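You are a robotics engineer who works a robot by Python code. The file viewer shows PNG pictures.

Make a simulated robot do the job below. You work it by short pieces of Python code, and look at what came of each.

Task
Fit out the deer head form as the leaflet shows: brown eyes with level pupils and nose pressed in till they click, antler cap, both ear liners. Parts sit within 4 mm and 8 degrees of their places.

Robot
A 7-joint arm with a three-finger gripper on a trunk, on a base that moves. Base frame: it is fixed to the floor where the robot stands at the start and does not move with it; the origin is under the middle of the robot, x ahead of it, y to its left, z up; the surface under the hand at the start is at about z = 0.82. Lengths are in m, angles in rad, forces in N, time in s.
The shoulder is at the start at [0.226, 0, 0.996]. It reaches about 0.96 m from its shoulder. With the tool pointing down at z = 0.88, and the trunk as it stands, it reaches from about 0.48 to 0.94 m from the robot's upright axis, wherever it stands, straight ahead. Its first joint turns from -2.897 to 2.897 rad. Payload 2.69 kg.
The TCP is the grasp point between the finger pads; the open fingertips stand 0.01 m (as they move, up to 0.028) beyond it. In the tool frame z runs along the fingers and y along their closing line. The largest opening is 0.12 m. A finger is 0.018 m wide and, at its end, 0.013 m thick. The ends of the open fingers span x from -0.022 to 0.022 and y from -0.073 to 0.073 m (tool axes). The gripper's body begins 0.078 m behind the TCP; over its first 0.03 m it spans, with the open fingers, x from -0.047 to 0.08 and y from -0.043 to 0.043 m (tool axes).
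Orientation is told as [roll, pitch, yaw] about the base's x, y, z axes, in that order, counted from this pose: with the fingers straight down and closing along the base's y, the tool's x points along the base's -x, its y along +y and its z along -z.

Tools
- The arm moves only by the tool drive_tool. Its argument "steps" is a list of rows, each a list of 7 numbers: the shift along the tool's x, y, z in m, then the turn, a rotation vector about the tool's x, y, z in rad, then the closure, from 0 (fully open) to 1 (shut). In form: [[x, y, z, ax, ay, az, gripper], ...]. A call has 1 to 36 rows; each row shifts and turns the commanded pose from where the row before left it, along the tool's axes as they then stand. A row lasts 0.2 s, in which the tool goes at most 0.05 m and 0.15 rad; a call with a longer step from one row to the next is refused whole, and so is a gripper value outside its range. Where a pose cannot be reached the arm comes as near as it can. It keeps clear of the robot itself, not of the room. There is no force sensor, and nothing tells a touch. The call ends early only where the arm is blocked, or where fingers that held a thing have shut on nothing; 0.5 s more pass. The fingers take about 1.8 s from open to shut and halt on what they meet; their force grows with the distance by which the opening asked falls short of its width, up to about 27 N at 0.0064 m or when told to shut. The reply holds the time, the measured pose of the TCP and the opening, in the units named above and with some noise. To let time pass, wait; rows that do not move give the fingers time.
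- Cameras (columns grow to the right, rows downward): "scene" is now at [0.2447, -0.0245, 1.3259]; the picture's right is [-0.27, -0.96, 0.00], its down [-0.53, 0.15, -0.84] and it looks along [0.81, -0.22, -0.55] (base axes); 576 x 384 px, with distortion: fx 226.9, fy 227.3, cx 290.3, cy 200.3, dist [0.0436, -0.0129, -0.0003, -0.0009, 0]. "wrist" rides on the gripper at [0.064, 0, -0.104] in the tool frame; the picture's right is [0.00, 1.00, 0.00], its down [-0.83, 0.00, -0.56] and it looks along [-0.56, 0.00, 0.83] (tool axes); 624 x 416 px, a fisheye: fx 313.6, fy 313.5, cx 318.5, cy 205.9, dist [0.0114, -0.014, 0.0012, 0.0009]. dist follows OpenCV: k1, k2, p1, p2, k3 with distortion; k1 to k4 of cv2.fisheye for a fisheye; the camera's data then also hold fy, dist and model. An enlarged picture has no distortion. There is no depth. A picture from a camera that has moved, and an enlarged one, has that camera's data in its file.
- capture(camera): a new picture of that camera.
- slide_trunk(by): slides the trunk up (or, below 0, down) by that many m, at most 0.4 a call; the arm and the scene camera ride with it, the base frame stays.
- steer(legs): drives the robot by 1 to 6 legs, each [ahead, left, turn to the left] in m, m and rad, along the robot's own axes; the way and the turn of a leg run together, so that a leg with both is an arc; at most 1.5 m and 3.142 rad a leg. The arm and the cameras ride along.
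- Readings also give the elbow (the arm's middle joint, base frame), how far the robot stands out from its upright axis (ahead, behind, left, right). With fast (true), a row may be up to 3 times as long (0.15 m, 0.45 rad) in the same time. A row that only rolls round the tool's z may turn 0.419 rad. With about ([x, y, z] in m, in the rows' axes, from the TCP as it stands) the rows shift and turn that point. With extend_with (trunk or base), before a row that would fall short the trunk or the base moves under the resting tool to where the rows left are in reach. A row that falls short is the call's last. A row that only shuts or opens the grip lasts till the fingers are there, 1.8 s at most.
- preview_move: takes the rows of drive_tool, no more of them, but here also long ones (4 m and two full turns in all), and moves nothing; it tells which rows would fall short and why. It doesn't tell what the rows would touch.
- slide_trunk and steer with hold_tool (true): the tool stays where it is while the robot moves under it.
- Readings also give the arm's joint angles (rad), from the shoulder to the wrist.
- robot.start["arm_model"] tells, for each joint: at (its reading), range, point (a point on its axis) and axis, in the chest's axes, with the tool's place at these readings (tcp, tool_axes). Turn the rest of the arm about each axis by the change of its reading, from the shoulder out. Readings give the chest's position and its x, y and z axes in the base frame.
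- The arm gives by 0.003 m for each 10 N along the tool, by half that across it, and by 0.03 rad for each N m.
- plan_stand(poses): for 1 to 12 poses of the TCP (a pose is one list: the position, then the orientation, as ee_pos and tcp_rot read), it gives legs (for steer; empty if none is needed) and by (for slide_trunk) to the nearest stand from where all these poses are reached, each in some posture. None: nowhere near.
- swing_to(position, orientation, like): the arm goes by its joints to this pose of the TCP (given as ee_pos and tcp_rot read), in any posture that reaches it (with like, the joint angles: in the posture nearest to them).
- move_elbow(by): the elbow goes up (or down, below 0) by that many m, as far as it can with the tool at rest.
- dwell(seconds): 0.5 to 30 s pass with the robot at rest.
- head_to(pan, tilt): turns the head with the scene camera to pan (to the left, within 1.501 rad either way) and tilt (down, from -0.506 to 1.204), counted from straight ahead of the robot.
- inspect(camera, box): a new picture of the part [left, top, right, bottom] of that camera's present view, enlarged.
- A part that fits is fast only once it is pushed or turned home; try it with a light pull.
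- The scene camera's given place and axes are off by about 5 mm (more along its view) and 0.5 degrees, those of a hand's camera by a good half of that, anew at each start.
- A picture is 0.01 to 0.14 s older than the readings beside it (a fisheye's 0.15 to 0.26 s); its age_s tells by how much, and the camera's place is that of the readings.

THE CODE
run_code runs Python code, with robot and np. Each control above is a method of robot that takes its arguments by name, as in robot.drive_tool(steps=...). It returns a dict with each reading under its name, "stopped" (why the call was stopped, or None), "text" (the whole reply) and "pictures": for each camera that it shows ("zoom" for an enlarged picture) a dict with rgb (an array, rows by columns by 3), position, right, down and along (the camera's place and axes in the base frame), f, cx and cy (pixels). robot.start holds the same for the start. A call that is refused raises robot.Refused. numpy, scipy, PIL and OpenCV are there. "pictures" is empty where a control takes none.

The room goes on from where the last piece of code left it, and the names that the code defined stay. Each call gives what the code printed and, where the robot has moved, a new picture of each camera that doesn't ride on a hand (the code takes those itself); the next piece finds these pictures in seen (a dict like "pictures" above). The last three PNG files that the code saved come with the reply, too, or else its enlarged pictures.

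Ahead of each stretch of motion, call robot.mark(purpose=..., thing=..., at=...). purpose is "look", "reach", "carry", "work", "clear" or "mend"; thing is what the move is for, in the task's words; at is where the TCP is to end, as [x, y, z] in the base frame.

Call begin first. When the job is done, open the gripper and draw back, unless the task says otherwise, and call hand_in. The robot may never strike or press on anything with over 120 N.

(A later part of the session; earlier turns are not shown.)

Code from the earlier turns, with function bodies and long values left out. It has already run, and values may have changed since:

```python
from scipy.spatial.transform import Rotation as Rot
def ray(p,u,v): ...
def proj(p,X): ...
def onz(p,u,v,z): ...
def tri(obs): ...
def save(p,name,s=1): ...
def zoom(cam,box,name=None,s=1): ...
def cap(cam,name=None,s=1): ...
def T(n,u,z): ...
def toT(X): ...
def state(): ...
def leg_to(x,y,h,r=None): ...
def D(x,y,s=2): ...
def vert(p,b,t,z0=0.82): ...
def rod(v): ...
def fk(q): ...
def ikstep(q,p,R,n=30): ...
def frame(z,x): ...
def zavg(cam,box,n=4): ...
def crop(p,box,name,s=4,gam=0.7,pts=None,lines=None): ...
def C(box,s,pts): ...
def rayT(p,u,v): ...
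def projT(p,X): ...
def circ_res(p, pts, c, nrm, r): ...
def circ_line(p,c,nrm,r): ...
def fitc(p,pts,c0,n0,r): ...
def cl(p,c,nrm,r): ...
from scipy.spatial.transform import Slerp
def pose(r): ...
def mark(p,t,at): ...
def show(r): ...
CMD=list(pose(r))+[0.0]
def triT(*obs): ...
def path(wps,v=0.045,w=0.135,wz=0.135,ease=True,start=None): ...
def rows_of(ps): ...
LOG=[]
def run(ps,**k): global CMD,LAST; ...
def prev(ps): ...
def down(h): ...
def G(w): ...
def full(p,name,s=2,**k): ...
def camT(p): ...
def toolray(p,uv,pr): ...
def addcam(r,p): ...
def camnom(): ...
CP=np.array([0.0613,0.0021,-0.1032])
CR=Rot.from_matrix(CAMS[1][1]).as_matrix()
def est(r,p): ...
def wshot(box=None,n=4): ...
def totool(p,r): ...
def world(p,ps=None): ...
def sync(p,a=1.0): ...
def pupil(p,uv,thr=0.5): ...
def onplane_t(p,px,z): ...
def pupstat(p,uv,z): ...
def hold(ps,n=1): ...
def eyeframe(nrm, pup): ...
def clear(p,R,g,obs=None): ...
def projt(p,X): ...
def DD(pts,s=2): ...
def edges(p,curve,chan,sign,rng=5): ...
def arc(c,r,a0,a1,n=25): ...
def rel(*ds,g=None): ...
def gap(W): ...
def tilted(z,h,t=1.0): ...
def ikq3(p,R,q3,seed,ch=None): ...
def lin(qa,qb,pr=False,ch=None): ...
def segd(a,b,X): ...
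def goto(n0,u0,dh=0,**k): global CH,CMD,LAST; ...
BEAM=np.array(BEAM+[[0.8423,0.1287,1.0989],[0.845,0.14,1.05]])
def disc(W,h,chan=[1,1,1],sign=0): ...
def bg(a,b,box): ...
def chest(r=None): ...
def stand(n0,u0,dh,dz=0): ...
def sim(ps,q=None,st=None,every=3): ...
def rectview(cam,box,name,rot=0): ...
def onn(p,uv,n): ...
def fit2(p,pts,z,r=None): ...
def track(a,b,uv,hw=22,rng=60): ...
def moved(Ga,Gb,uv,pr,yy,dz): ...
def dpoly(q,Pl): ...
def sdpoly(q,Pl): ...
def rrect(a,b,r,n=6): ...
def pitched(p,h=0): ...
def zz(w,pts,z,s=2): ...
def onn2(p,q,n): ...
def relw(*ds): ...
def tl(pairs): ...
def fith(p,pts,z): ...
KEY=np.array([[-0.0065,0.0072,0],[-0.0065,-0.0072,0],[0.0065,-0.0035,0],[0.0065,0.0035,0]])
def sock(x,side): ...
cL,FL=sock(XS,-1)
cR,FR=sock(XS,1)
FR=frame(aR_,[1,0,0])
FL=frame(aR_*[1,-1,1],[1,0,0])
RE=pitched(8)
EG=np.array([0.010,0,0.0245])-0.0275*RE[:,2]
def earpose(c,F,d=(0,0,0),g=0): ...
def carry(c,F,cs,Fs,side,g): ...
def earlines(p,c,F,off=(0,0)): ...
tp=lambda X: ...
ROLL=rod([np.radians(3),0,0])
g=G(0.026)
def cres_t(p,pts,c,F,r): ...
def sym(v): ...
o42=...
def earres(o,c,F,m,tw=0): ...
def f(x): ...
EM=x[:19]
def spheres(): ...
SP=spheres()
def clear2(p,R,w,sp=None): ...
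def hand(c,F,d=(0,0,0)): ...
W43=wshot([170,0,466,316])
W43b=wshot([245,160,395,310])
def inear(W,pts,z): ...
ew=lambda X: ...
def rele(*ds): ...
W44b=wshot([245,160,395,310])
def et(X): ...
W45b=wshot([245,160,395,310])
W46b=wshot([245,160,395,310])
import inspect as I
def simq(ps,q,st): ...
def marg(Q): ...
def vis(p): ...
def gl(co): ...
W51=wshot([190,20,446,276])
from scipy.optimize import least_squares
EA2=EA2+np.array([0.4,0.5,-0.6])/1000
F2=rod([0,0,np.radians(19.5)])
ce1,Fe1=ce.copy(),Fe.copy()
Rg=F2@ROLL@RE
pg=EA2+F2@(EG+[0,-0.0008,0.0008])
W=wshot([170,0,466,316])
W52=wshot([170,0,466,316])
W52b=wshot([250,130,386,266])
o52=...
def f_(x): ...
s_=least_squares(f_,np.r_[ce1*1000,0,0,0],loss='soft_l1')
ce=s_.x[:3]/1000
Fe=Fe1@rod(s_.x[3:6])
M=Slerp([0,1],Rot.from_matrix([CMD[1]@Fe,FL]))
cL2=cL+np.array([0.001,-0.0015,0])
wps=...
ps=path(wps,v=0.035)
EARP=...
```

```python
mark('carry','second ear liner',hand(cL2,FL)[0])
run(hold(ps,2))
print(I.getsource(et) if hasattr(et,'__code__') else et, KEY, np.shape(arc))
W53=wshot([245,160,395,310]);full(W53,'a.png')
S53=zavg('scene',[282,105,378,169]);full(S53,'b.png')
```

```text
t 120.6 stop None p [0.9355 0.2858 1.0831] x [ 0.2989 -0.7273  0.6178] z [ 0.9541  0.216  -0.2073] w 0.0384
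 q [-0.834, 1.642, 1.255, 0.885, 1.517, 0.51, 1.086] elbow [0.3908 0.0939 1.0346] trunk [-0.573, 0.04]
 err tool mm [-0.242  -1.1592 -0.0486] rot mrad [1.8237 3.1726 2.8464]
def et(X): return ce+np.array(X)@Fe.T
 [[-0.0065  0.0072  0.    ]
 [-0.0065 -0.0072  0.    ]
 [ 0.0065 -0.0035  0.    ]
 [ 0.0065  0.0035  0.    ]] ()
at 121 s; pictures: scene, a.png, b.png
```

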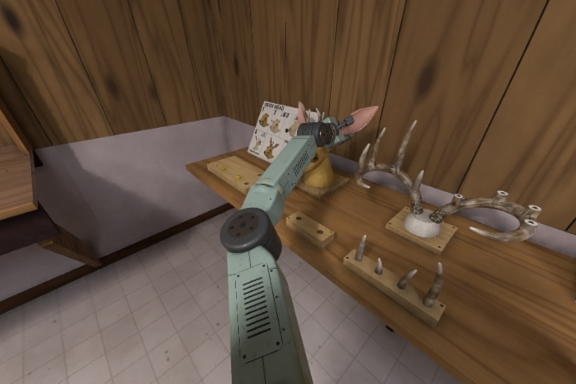

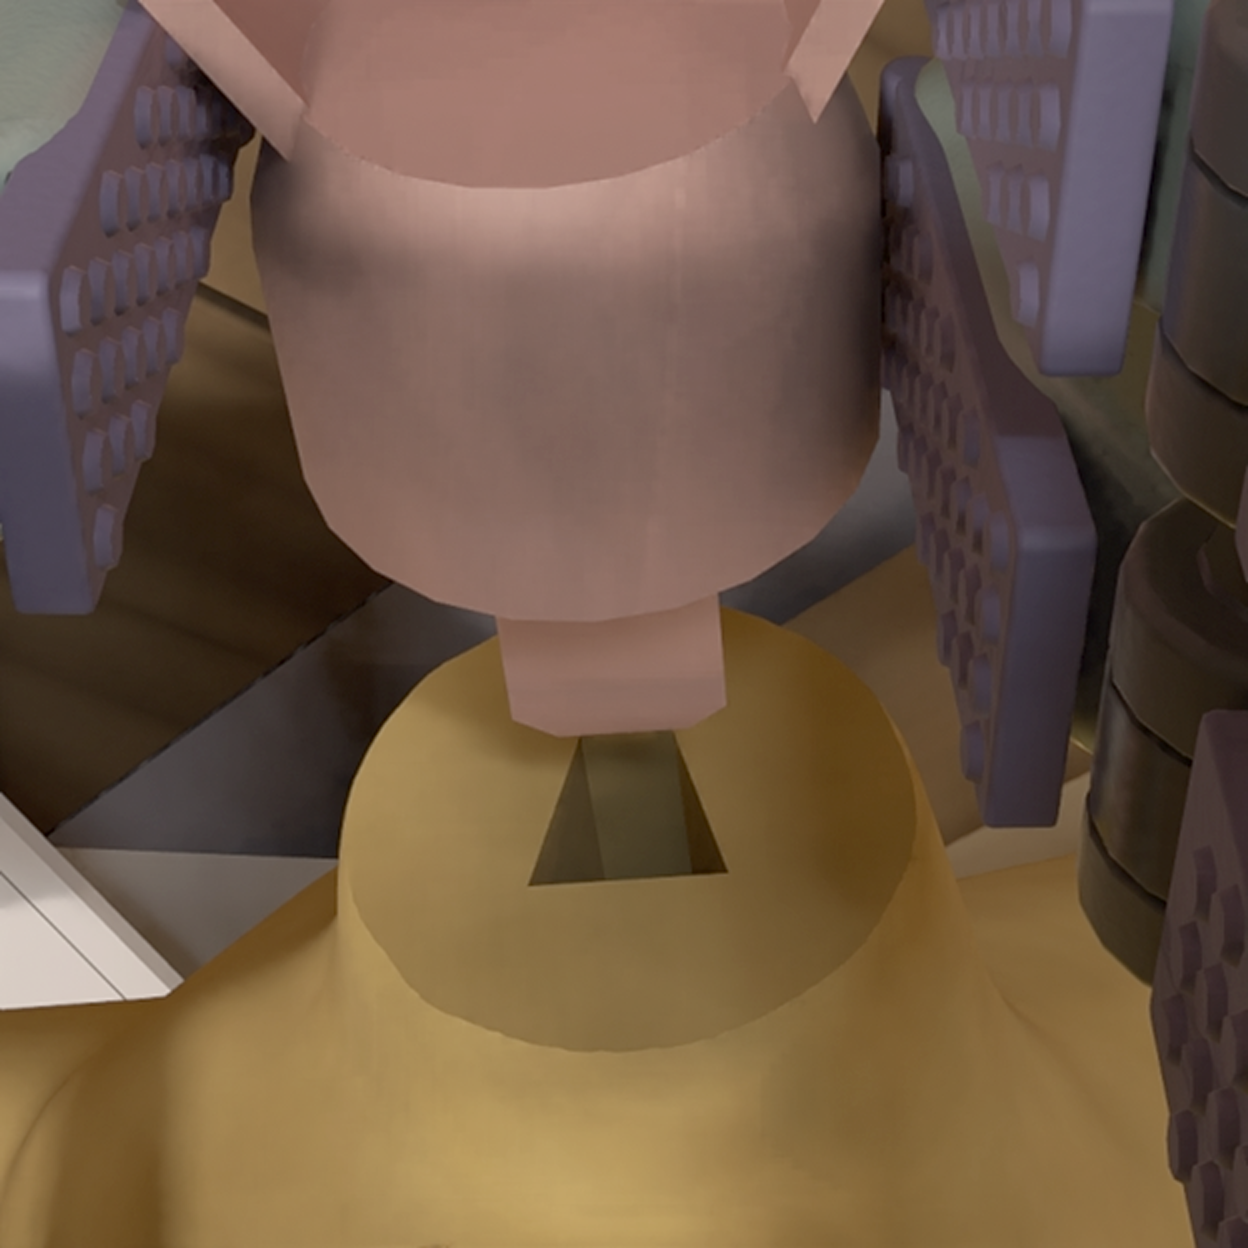

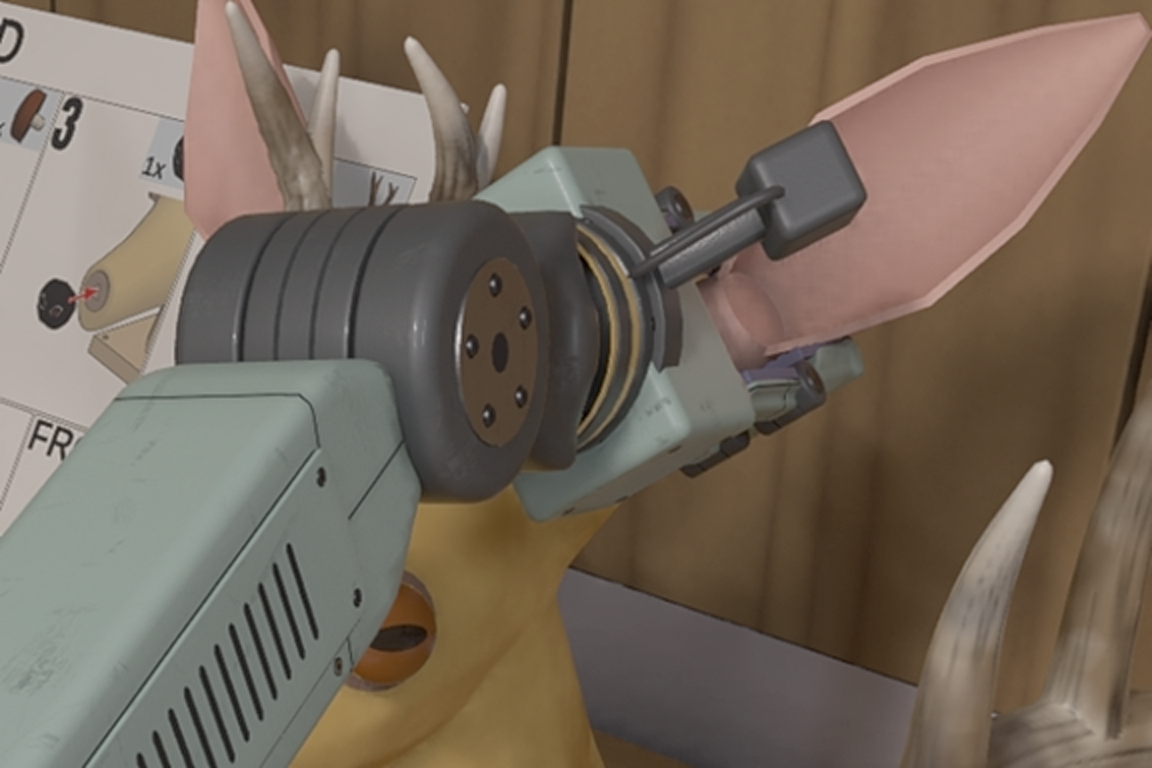

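```python
bo=[(349,850),(360,905),(385,957),(425,1001),(490,1032),(550,1047),(620,1051),(700,1040),(770,1013),(830,970),(880,913),(908,855),(916,805),(905,745),(870,690),(820,650),(760,618),(470,648),(420,684),(380,730),(356,785)]
for z_ in (-0.038,-0.040,-0.042,-0.044,-0.046):
    X_=inear(W53,bo,z_)[:,:2];a_=np.linalg.lstsq(np.c_[2*X_,np.ones(len(X_))],(X_**2).sum(1),rcond=None)[0];r_=np.sqrt(a_[2]+a_[:2]@a_[:2])
    H_=inear(W53,[(528,886),(729,872),(581,738),(675,731)],z_)*1000
    print(z_,a_[:2]*1000,r_*1000,np.std(np.linalg.norm(X_-a_[:2],axis=1))*1000,H_[:,:2].round(2).tolist(),np.linalg.norm(H_[0]-H_[1]))
print(np.round(1000*(np.linalg.norm(X_-a_[:2],axis=1)-r_),2))
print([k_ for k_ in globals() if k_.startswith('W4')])
print(1000*inear(W53,[(512,719),(727,705)],EM[15]/1000),1000*inear(W53,[(558,737),(686,729)],EM[18]/1000))
full(W43,'b.png') if 'W43' in globals() else None
```

```text
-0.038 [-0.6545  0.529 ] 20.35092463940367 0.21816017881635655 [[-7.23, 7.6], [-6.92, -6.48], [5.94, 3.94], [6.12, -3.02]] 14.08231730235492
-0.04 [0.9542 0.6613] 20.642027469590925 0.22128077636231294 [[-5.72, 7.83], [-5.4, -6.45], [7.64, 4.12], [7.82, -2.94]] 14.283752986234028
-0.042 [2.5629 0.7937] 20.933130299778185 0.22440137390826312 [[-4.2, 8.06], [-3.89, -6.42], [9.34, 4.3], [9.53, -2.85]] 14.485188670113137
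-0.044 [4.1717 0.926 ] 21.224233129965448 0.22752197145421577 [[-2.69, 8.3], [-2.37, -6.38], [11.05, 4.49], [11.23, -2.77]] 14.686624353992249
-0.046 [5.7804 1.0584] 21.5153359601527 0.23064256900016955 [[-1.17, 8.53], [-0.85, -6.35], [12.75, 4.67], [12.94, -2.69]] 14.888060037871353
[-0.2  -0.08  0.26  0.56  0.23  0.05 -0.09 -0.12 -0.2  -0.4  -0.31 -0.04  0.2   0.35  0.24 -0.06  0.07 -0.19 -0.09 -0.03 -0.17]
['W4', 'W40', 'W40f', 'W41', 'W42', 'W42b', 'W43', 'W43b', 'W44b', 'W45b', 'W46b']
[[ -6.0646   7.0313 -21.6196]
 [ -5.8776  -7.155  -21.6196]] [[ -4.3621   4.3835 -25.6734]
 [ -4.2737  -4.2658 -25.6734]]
at 121 s; pictures: b.png
```

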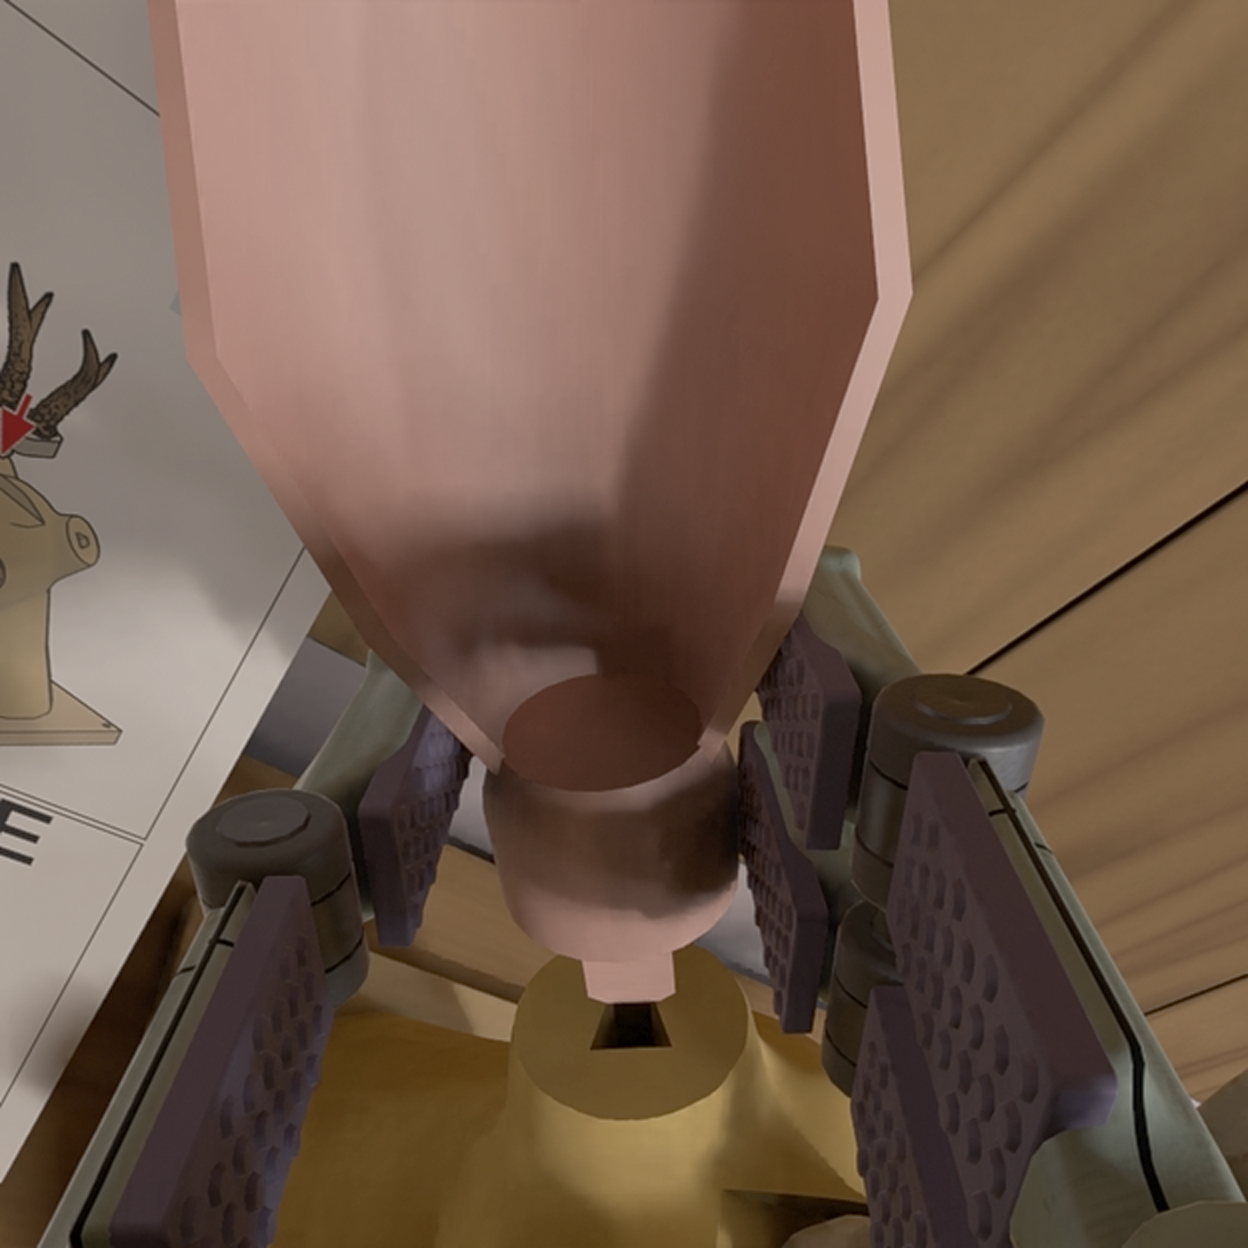

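```python
print(W43b['f'],W53['f'])
crop(W43b,(155,290,485,550),'a.png',4);crop(W53,(155,280,485,540),'b.png',4)
for W_ in (W43b,W44b,W45b,W46b):
    P_,R_=W_['pose'];print(1000*FR.T@(P_+R_@ce1-cR))
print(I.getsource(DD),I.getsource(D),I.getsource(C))
for c_,r_ in LOG[-16:]:
    print(r_['time'],np.round(1000*FR.T@(c_[0]+c_[1]@ce1-cR),2),np.round(1000*FR.T@(pose(r_)[0]+pose(r_)[1]@ce1-cR),2))
```

```text
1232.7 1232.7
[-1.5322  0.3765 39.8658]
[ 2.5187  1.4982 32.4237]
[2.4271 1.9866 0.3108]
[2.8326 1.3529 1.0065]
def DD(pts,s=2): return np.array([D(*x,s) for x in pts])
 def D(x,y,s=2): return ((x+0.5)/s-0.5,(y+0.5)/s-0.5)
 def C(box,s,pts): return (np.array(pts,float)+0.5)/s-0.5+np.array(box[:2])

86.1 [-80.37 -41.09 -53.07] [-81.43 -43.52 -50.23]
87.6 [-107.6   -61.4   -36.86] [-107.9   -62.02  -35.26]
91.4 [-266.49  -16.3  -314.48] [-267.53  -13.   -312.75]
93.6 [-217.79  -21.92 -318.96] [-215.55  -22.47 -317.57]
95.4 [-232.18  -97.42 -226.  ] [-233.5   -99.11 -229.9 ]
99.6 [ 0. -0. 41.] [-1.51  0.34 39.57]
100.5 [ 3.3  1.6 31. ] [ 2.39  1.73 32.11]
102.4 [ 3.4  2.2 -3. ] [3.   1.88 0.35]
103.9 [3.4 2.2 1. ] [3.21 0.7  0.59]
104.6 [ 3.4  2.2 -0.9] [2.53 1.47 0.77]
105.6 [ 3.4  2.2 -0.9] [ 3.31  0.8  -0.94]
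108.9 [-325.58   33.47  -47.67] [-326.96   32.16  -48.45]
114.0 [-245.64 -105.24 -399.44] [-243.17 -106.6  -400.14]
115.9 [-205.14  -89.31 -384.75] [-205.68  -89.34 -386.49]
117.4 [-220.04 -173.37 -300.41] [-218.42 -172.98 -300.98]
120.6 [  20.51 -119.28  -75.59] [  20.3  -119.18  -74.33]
at 121 s; pictures: a.png, b.png
```

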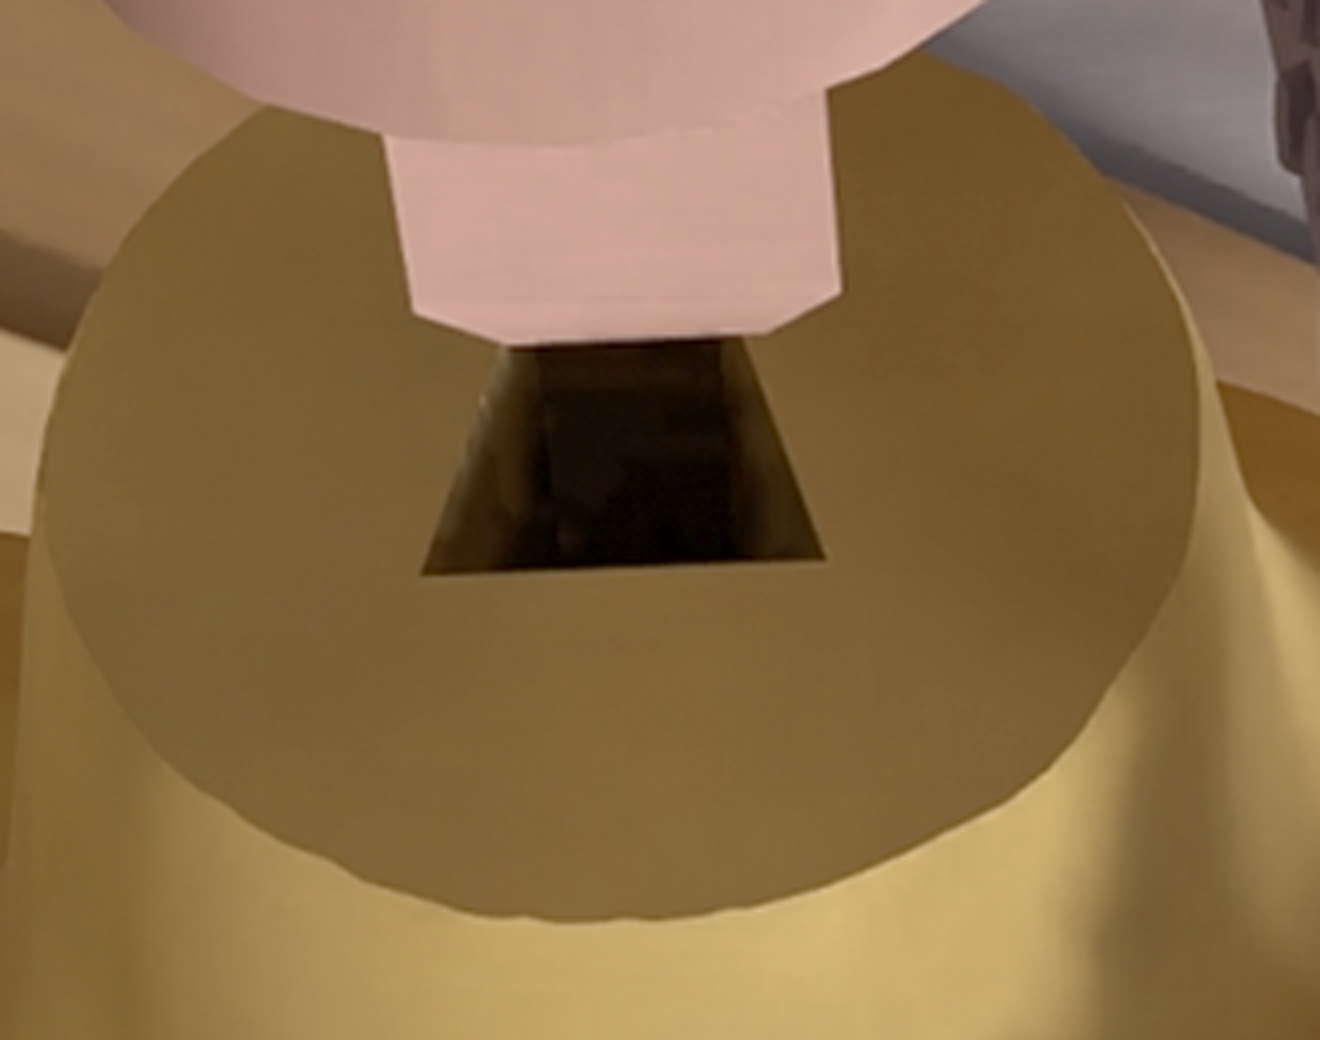

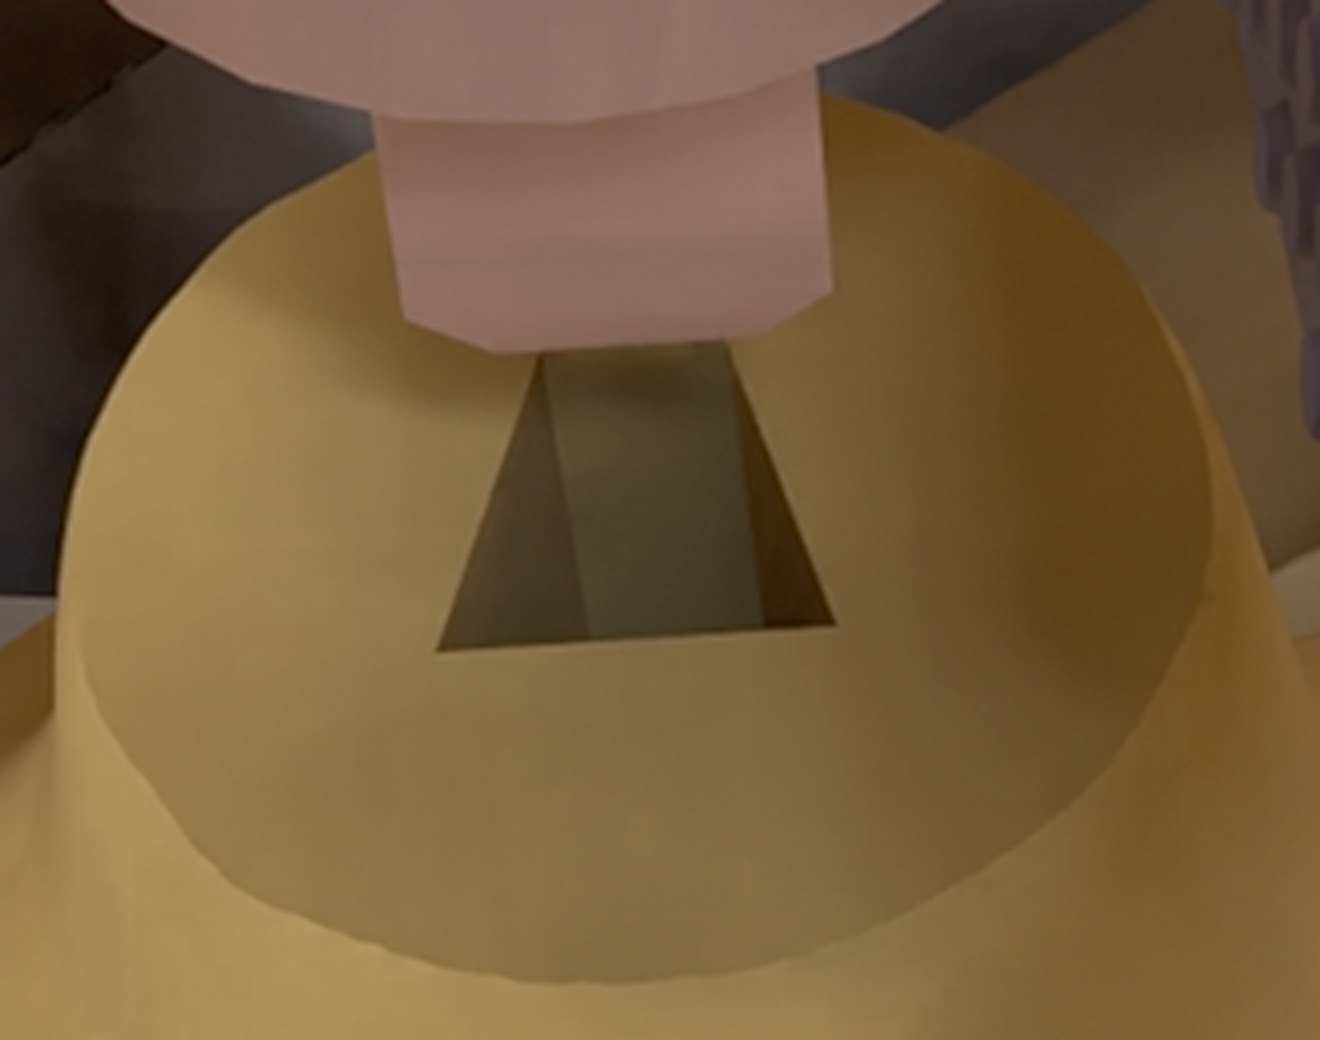

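```python
def inear2(W,px,z,ce,Fe):
    d=np.c_[(px[:,0]-W['cx'])/W['f'],(px[:,1]-W['cy'])/W['f'],np.ones(len(px))]@CR.T@Fe;o=Fe.T@(CP-ce)
    return 1000*(o+d*((z-o[2])/d[:,2])[:,None])
def cfit(X_):
    X_=X_[:,:2];a_=np.linalg.lstsq(np.c_[2*X_,np.ones(len(X_))],(X_**2).sum(1),rcond=None)[0];return a_[:2].round(2),np.sqrt(a_[2]+a_[:2]@a_[:2]).round(2)
h1=C((155,290),4,[(421,576),(827,560)]);b1=C((155,290),4,[(200,152),(105,270),(55,385),(45,490),(65,610),(135,740),(215,800),(360,878),(480,914),(600,922),(760,905),(900,857),(1040,778),(1130,660),(1185,545),(1200,410),(1165,275),(1090,165),(990,83)])
h2=C((155,280),4,[(436,653),(837,625)]);b2=C((155,280),4,[(262,212),(150,330),(85,450),(68,560),(88,680),(150,790),(230,885),(370,942),(490,973),(610,983),(780,962),(920,903),(1050,820),(1150,700),(1200,590),(1212,480),(1175,350),(1110,250),(990,155)])
for z_ in (-0.039,-0.040,-0.041,-0.042,-0.043,-0.044):
    H1=inear2(W43b,h1,z_,ce1,Fe1);H2=inear2(W53,h2,z_,ce,Fe)
    print(z_,'| 1',H1.mean(0)[:2].round(2),(H1[0]-H1[1])[:2].round(2),cfit(inear2(W43b,b1,z_,ce1,Fe1)),'| 2',H2.mean(0)[:2].round(2),(H2[0]-H2[1])[:2].round(2),cfit(inear2(W53,b2,z_,ce,Fe)))
full(W44b,'a.png');full(W45b,'b.png')
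```

```text
-0.039 | 1 [-4.03  1.46] [ 0.08 14.55] (array([2.69, 1.65]), np.float64(21.23)) | 2 [-6.34  0.66] [-0.31 14.14] (array([0.23, 0.65]), np.float64(20.58))
-0.04 | 1 [-3.3   1.54] [ 0.08 14.65] (array([3.47, 1.73]), np.float64(21.38)) | 2 [-5.58  0.73] [-0.32 14.24] (array([1.03, 0.72]), np.float64(20.72))
-0.041 | 1 [-2.58  1.62] [ 0.08 14.75] (array([4.24, 1.81]), np.float64(21.53)) | 2 [-4.82  0.79] [-0.32 14.34] (array([1.84, 0.79]), np.float64(20.87))
-0.042 | 1 [-1.85  1.7 ] [ 0.08 14.85] (array([5.02, 1.89]), np.float64(21.67)) | 2 [-4.06  0.86] [-0.32 14.44] (array([2.64, 0.85]), np.float64(21.01))
-0.043 | 1 [-1.12  1.78] [ 0.08 14.95] (array([5.79, 1.98]), np.float64(21.82)) | 2 [-3.31  0.93] [-0.32 14.55] (array([3.45, 0.92]), np.float64(21.16))
-0.044 | 1 [-0.39  1.86] [ 0.08 15.05] (array([6.57, 2.06]), np.float64(21.97)) | 2 [-2.55  0.99] [-0.32 14.65] (array([4.25, 0.99]), np.float64(21.31))
at 121 s; pictures: a.png, b.png
```

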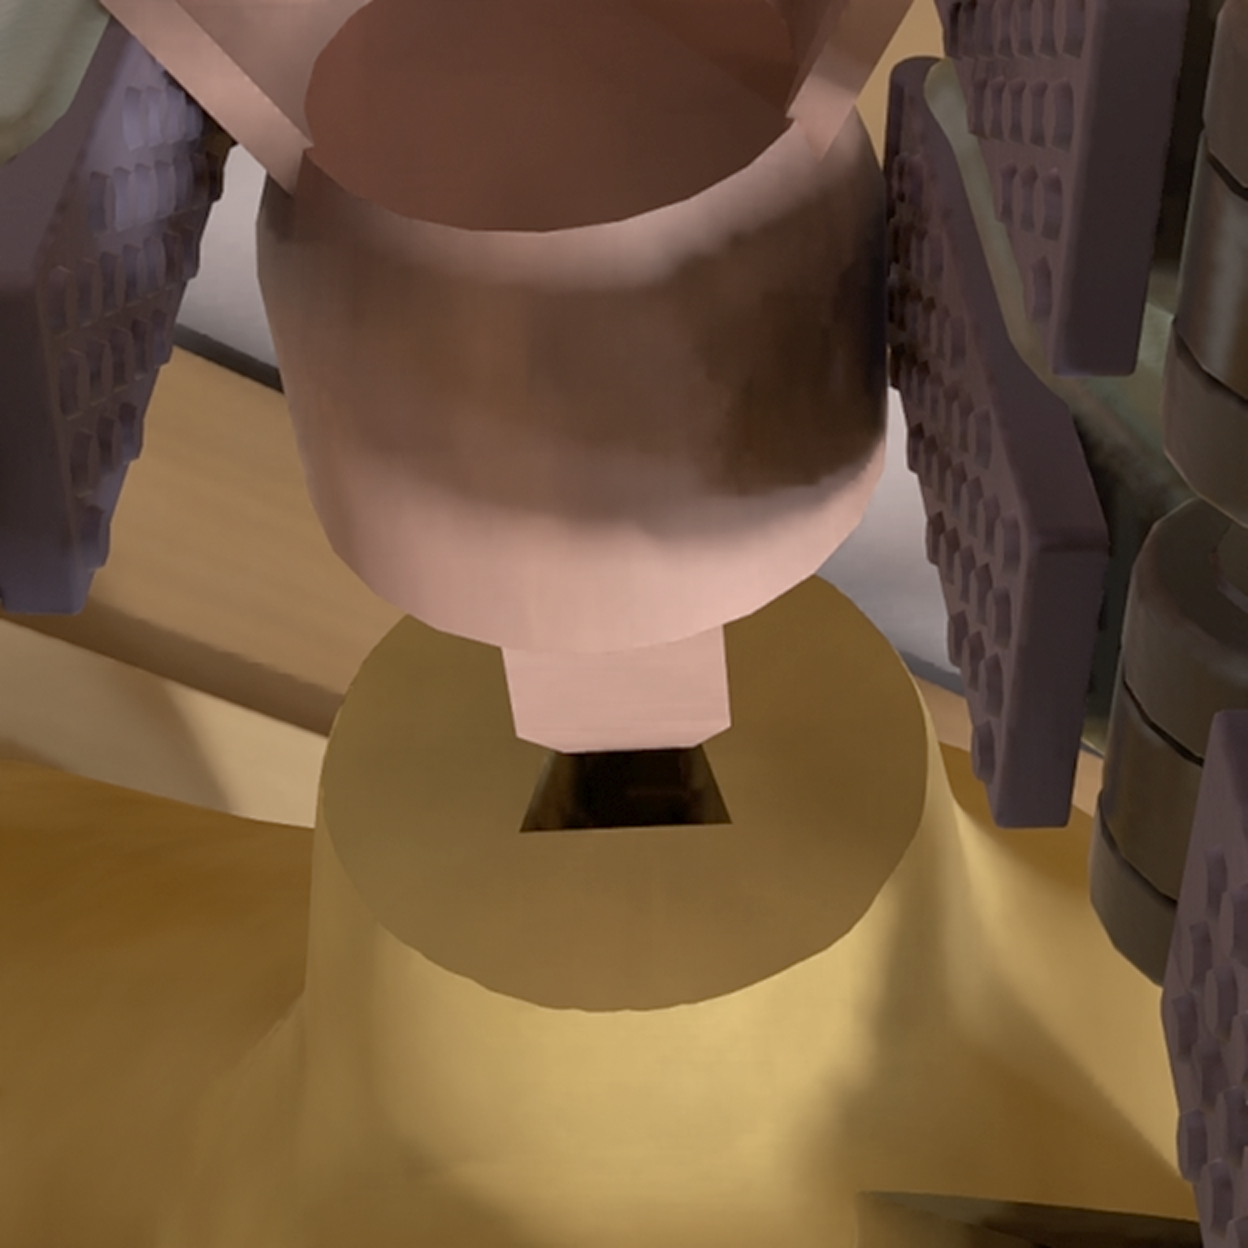

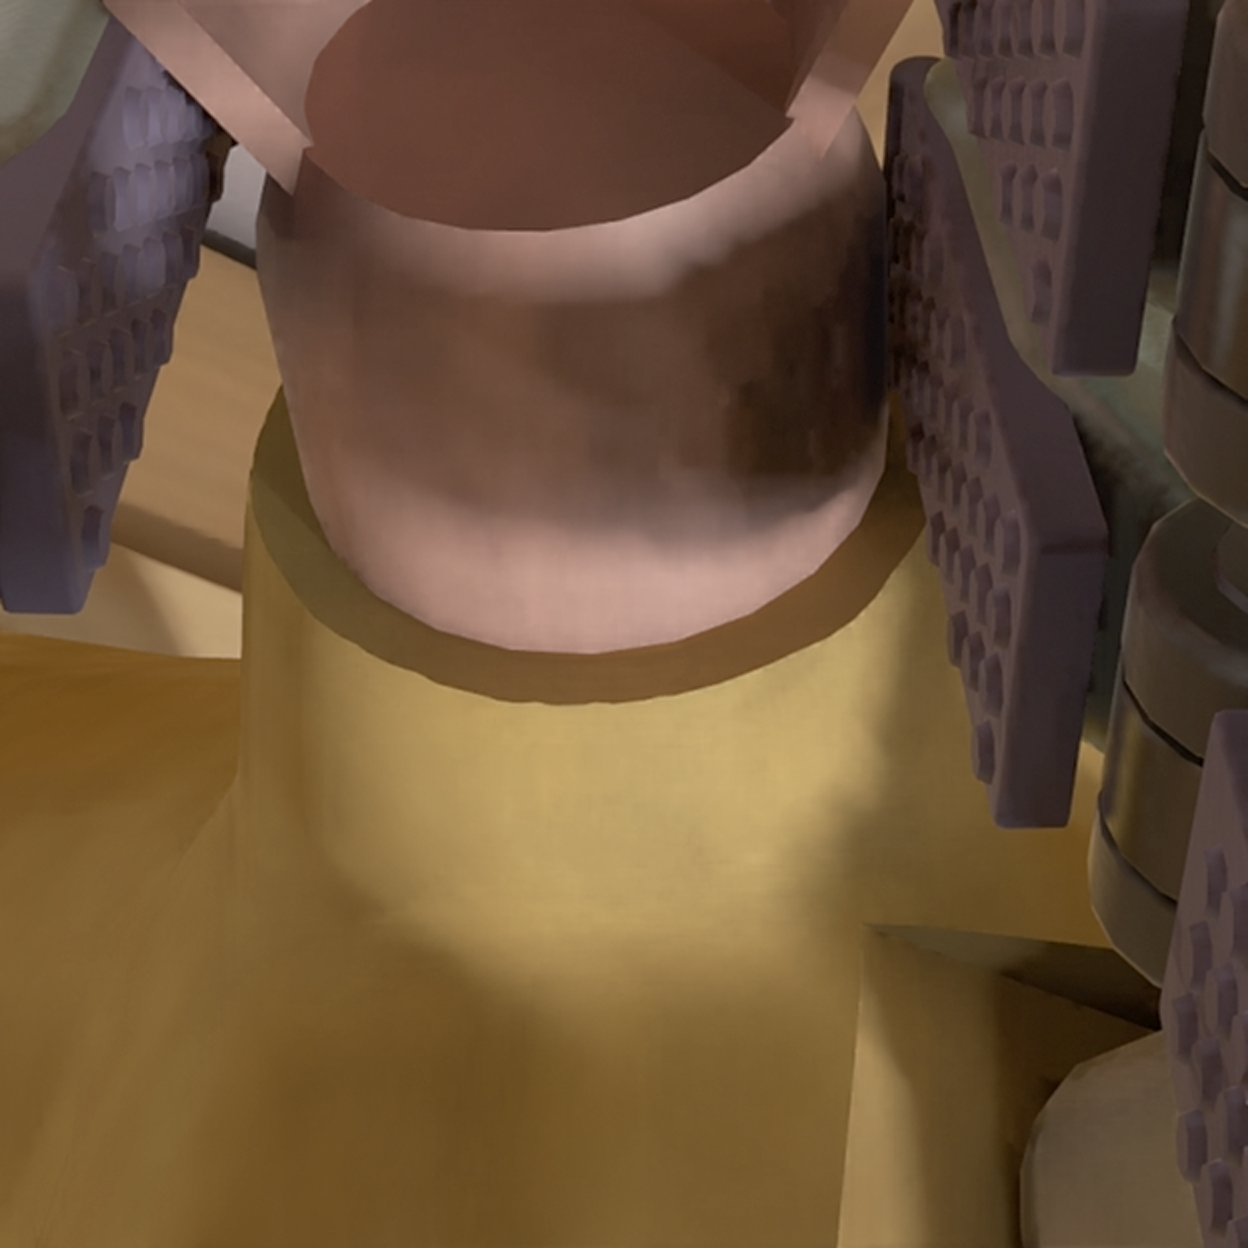

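```python
Fc=CMD[1]@Fe;cc=CMD[0]+CMD[1]@ce
t1=hand(cc+Fc@np.array([2.5,0.7,-7])/1000,Fc@rod([0,0,np.radians(0.3)]));t2=hand(cc+Fc@np.array([3.9,1.0,-13.5])/1000,Fc@rod([0,0,np.radians(0.5)]))
run(hold([list(t1),list(t2)],2))
W54=wshot([245,160,395,310]);crop(W54,(145,250,475,520),'a.png',4)
```

```text
t 121.4 stop None p [0.9354 0.2949 1.0714] x [ 0.3076 -0.7257  0.6155] z [ 0.9515  0.2284 -0.2063] w 0.0384
 q [-0.817, 1.625, 1.244, 0.843, 1.503, 0.504, 1.133] elbow [0.3991 0.0883 1.0263] trunk [-0.573, 0.04]
 err tool mm [-1.2459  1.4317 -1.378 ] rot mrad [ 2.0062 -5.208   4.6177]
at 121 s; pictures: scene, a.png
```

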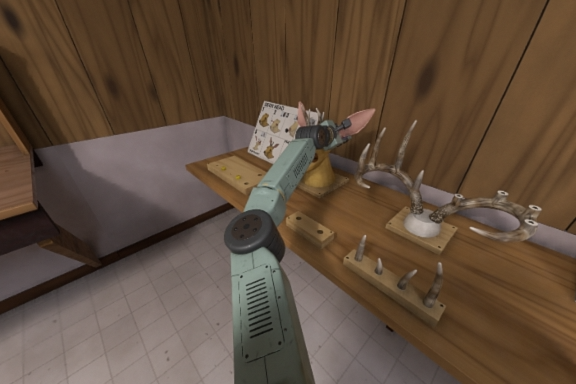

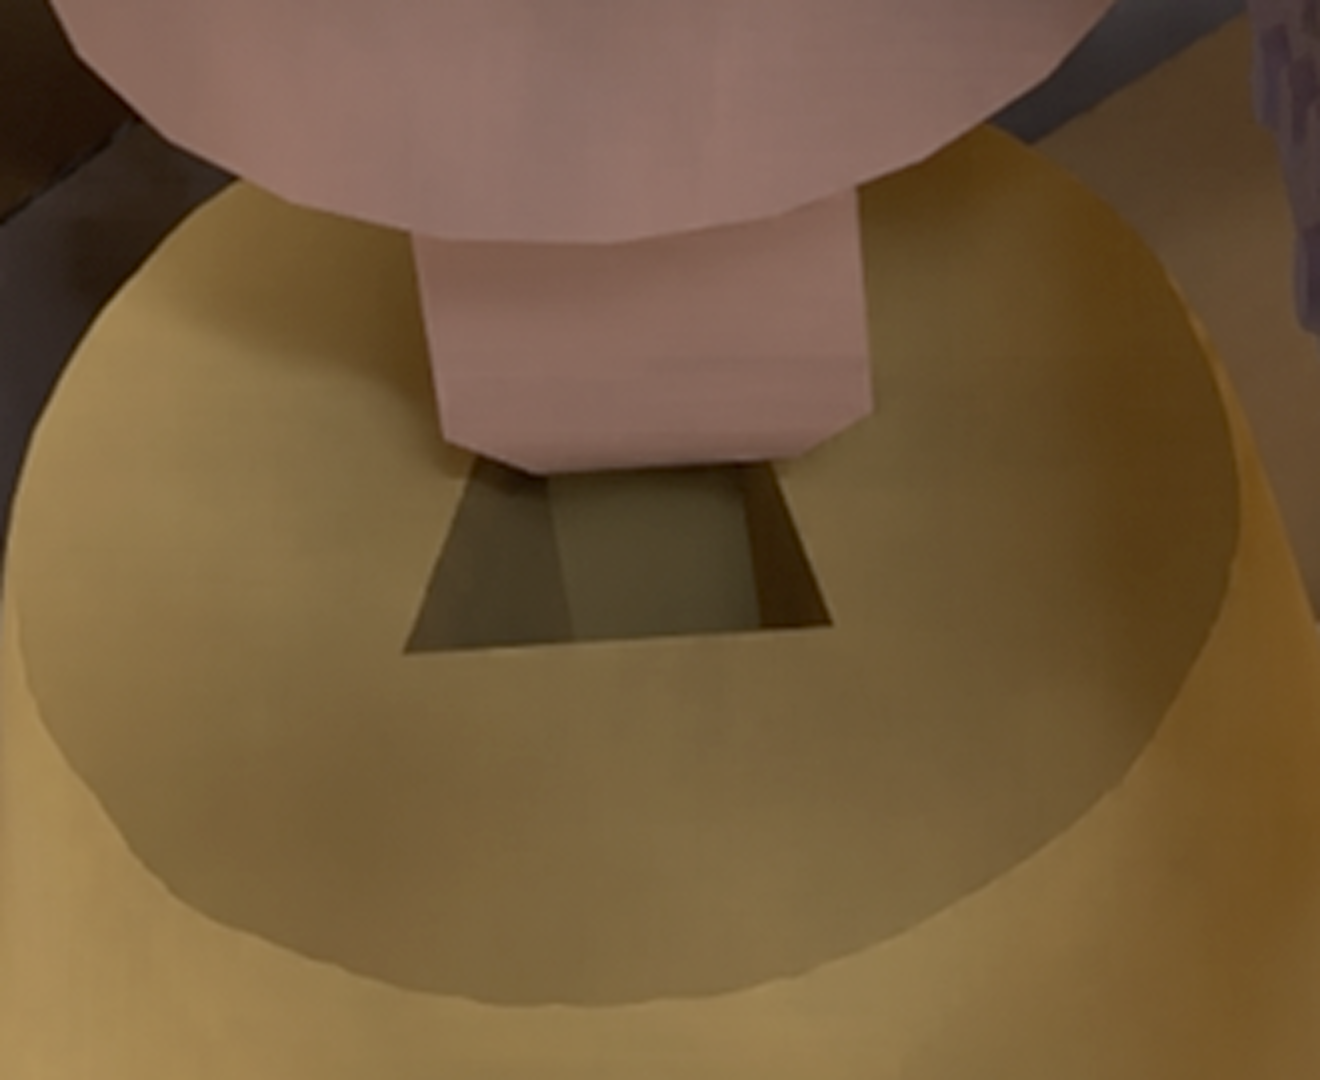

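```python
h3=C((145,250),4,[(403,655),(834,625)]);b3=C((145,250),4,[(200,206),(105,310),(32,440),(10,560),(32,700),(100,805),(185,902),(340,965),(480,1000),(610,1005),(780,980),(920,920),(1050,838),(1160,725),(1218,610),(1240,500),(1215,365),(1150,245),(1030,147)])
h1b=DD([(520,832),(733,823)])
for z_ in (-0.028,-0.029,-0.030,-0.031,-0.032,-0.033):
    H2=inear2(W54,h3,z_,ce,Fe);H1=inear2(W44b,h1b,z_,ce1,Fe1)
    print(z_,'| 2',H2.mean(0)[:2].round(2),(H2[0]-H2[1])[:2].round(2),cfit(inear2(W54,b3,z_,ce,Fe)),'| 1',H1.mean(0)[:2].round(2),(H1[0]-H1[1])[:2].round(2))
print(1000*Fc.T@(W54['pose'][0]+W54['pose'][1]@ce-W53['pose'][0]-W53['pose'][1]@ce))
```

```text
-0.028 | 2 [-9.71  1.81] [-0.3  14.35] (array([-2.95,  1.77]), np.float64(20.97)) | 1 [-9.12  0.27] [ 0.04 14.29]
-0.029 | 2 [-8.91  1.89] [-0.3  14.47] (array([-2.1 ,  1.85]), np.float64(21.14)) | 1 [-8.37  0.35] [ 0.04 14.39]
-0.03 | 2 [-8.11  1.97] [-0.3  14.58] (array([-1.25,  1.93]), np.float64(21.3)) | 1 [-7.62  0.43] [ 0.04 14.5 ]
-0.031 | 2 [-7.32  2.06] [-0.31 14.69] (array([-0.4 ,  2.01]), np.float64(21.46)) | 1 [-6.87  0.5 ] [ 0.04 14.61]
-0.032 | 2 [-6.52  2.14] [-0.31 14.8 ] (array([0.44, 2.09]), np.float64(21.62)) | 1 [-6.12  0.58] [ 0.05 14.71]
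-0.033 | 2 [-5.72  2.22] [-0.31 14.91] (array([1.29, 2.17]), np.float64(21.78)) | 1 [-5.37  0.66] [ 0.05 14.82]
[  2.5823  -1.7199 -14.4375]
at 121 s; pictures: none, as the robot has not moved
```

```python
run(hold(rele((-0.5,1.8,-1.8),(-0.6,1.9,-4.2)),2))
W55=wshot([245,160,395,310]);crop(W55,(145,250,475,520),'a.png',4,lines=[projt(W55,et(np.r_[KEY,KEY[:1]]+[0,0,-0.0265]))])
```

```text
t 122.3 stop None p [0.9355 0.2987 1.0714] x [ 0.3069 -0.726   0.6155] z [ 0.9517  0.2248 -0.2093] w 0.0384
 q [-0.812, 1.623, 1.232, 0.824, 1.489, 0.511, 1.164] elbow [0.4022 0.0876 1.0251] trunk [-0.573, 0.04]
 err tool mm [ 0.4373  0.5136 -0.4446] rot mrad [-2.6115 -4.4586  4.8142]
at 122 s; pictures: scene, a.png
```

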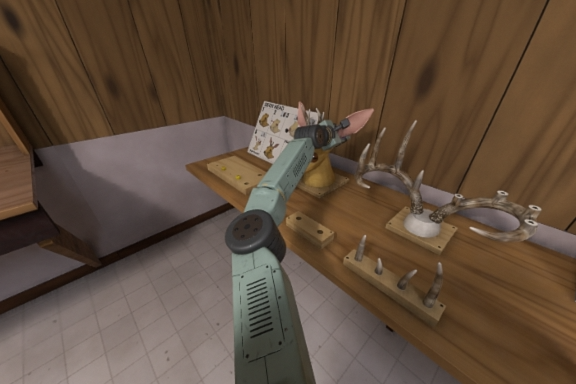

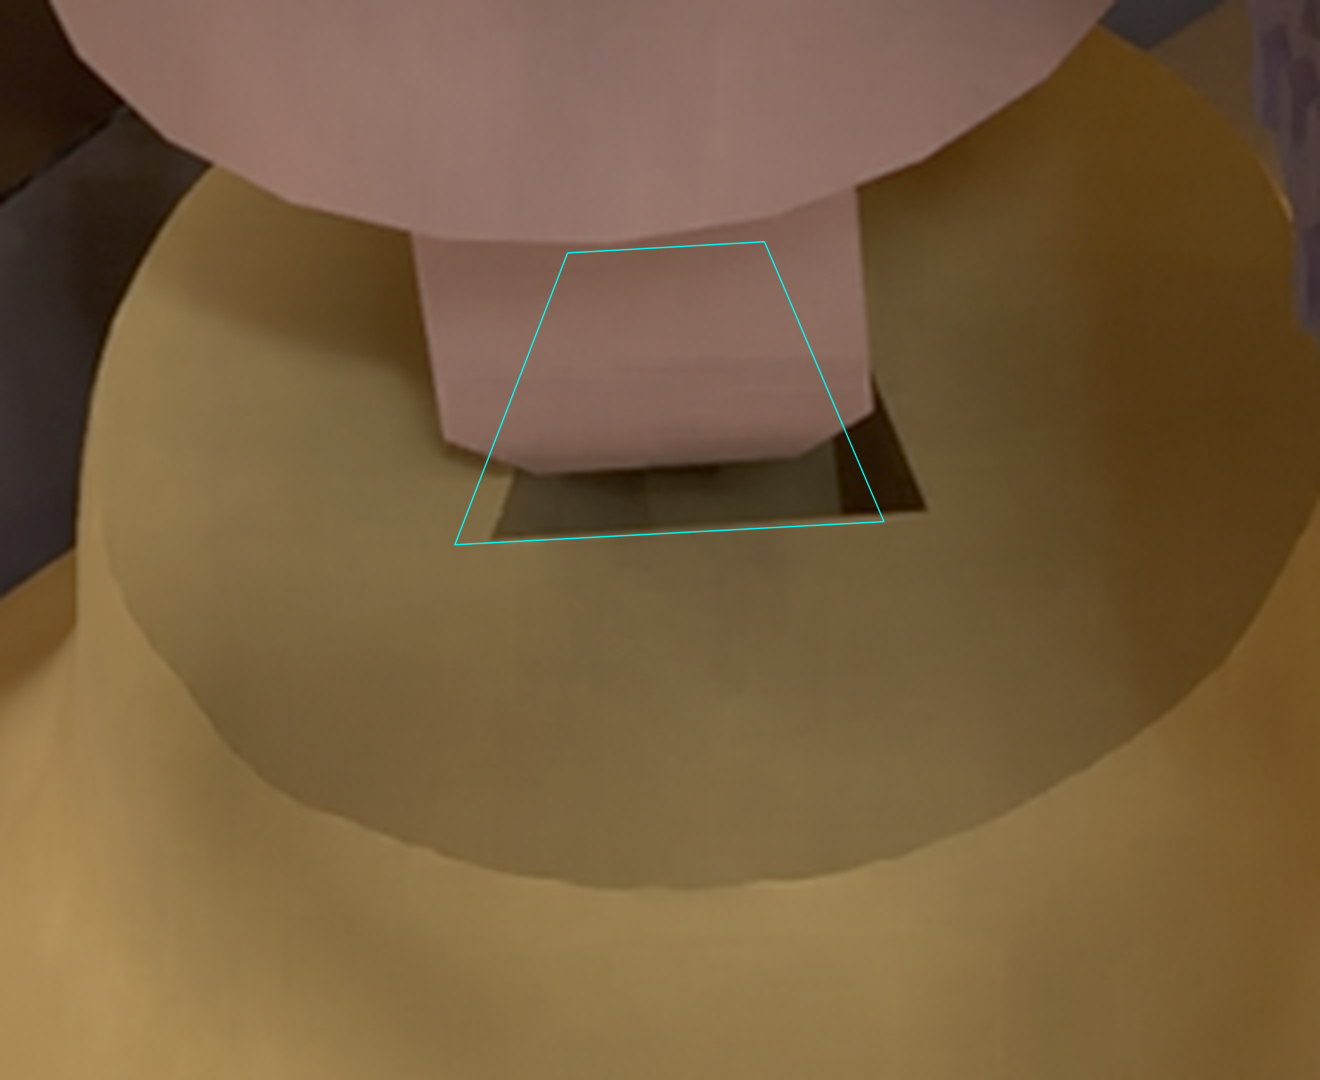

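```python
h4=C((145,250),4,[(490,539),(928,511)]);b4=C((145,250),4,[(200,180),(115,320),(95,450),(115,580),(180,690),(280,790),(430,850),(570,884),(700,889),(870,864),(1010,810),(1130,742),(1240,640),(1300,525),(1270,185),(1200,95),(1110,30)])
for z_ in (-0.026,-0.027,-0.028,-0.029):
    H2=inear2(W55,h4,z_,ce,Fe);print(z_,H2.mean(0)[:2].round(2),(H2[0]-H2[1])[:2].round(2),cfit(inear2(W55,b4,z_,ce,Fe)))
mark('work','second ear liner',rele((0.4,-0.8,-28))[0][0])
run(hold(rele((0.4,-0.8,-2),(0.4,-0.8,-4.5),(0.4,-0.8,-7.5),(0.4,-0.8,-11)),2))
W56=wshot([245,160,395,310]);full(W56,'a.png')
```

```text
-0.026 [-6.68 -1.38] [-0.19 14.65] (array([ 0.11, -1.41]), np.float64(21.32))
-0.027 [-5.85 -1.32] [-0.19 14.76] (array([ 1.  , -1.36]), np.float64(21.48))
-0.028 [-5.01 -1.26] [-0.19 14.88] (array([ 1.88, -1.3 ]), np.float64(21.65))
-0.029 [-4.18 -1.21] [-0.19 14.99] (array([ 2.77, -1.24]), np.float64(21.82))
t 123.6 stop None p [0.9329 0.306  1.0607] x [ 0.3086 -0.7239  0.6171] z [ 0.9511  0.226  -0.2105] w 0.0384
 q [-0.805, 1.604, 1.215, 0.798, 1.468, 0.515, 1.215] elbow [0.4036 0.0855 1.0225] trunk [-0.573, 0.04]
 err tool mm [-1.4973  2.1826 -0.9473] rot mrad [-2.7528 -6.2063  2.2588]
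at 124 s; pictures: scene, a.png
```

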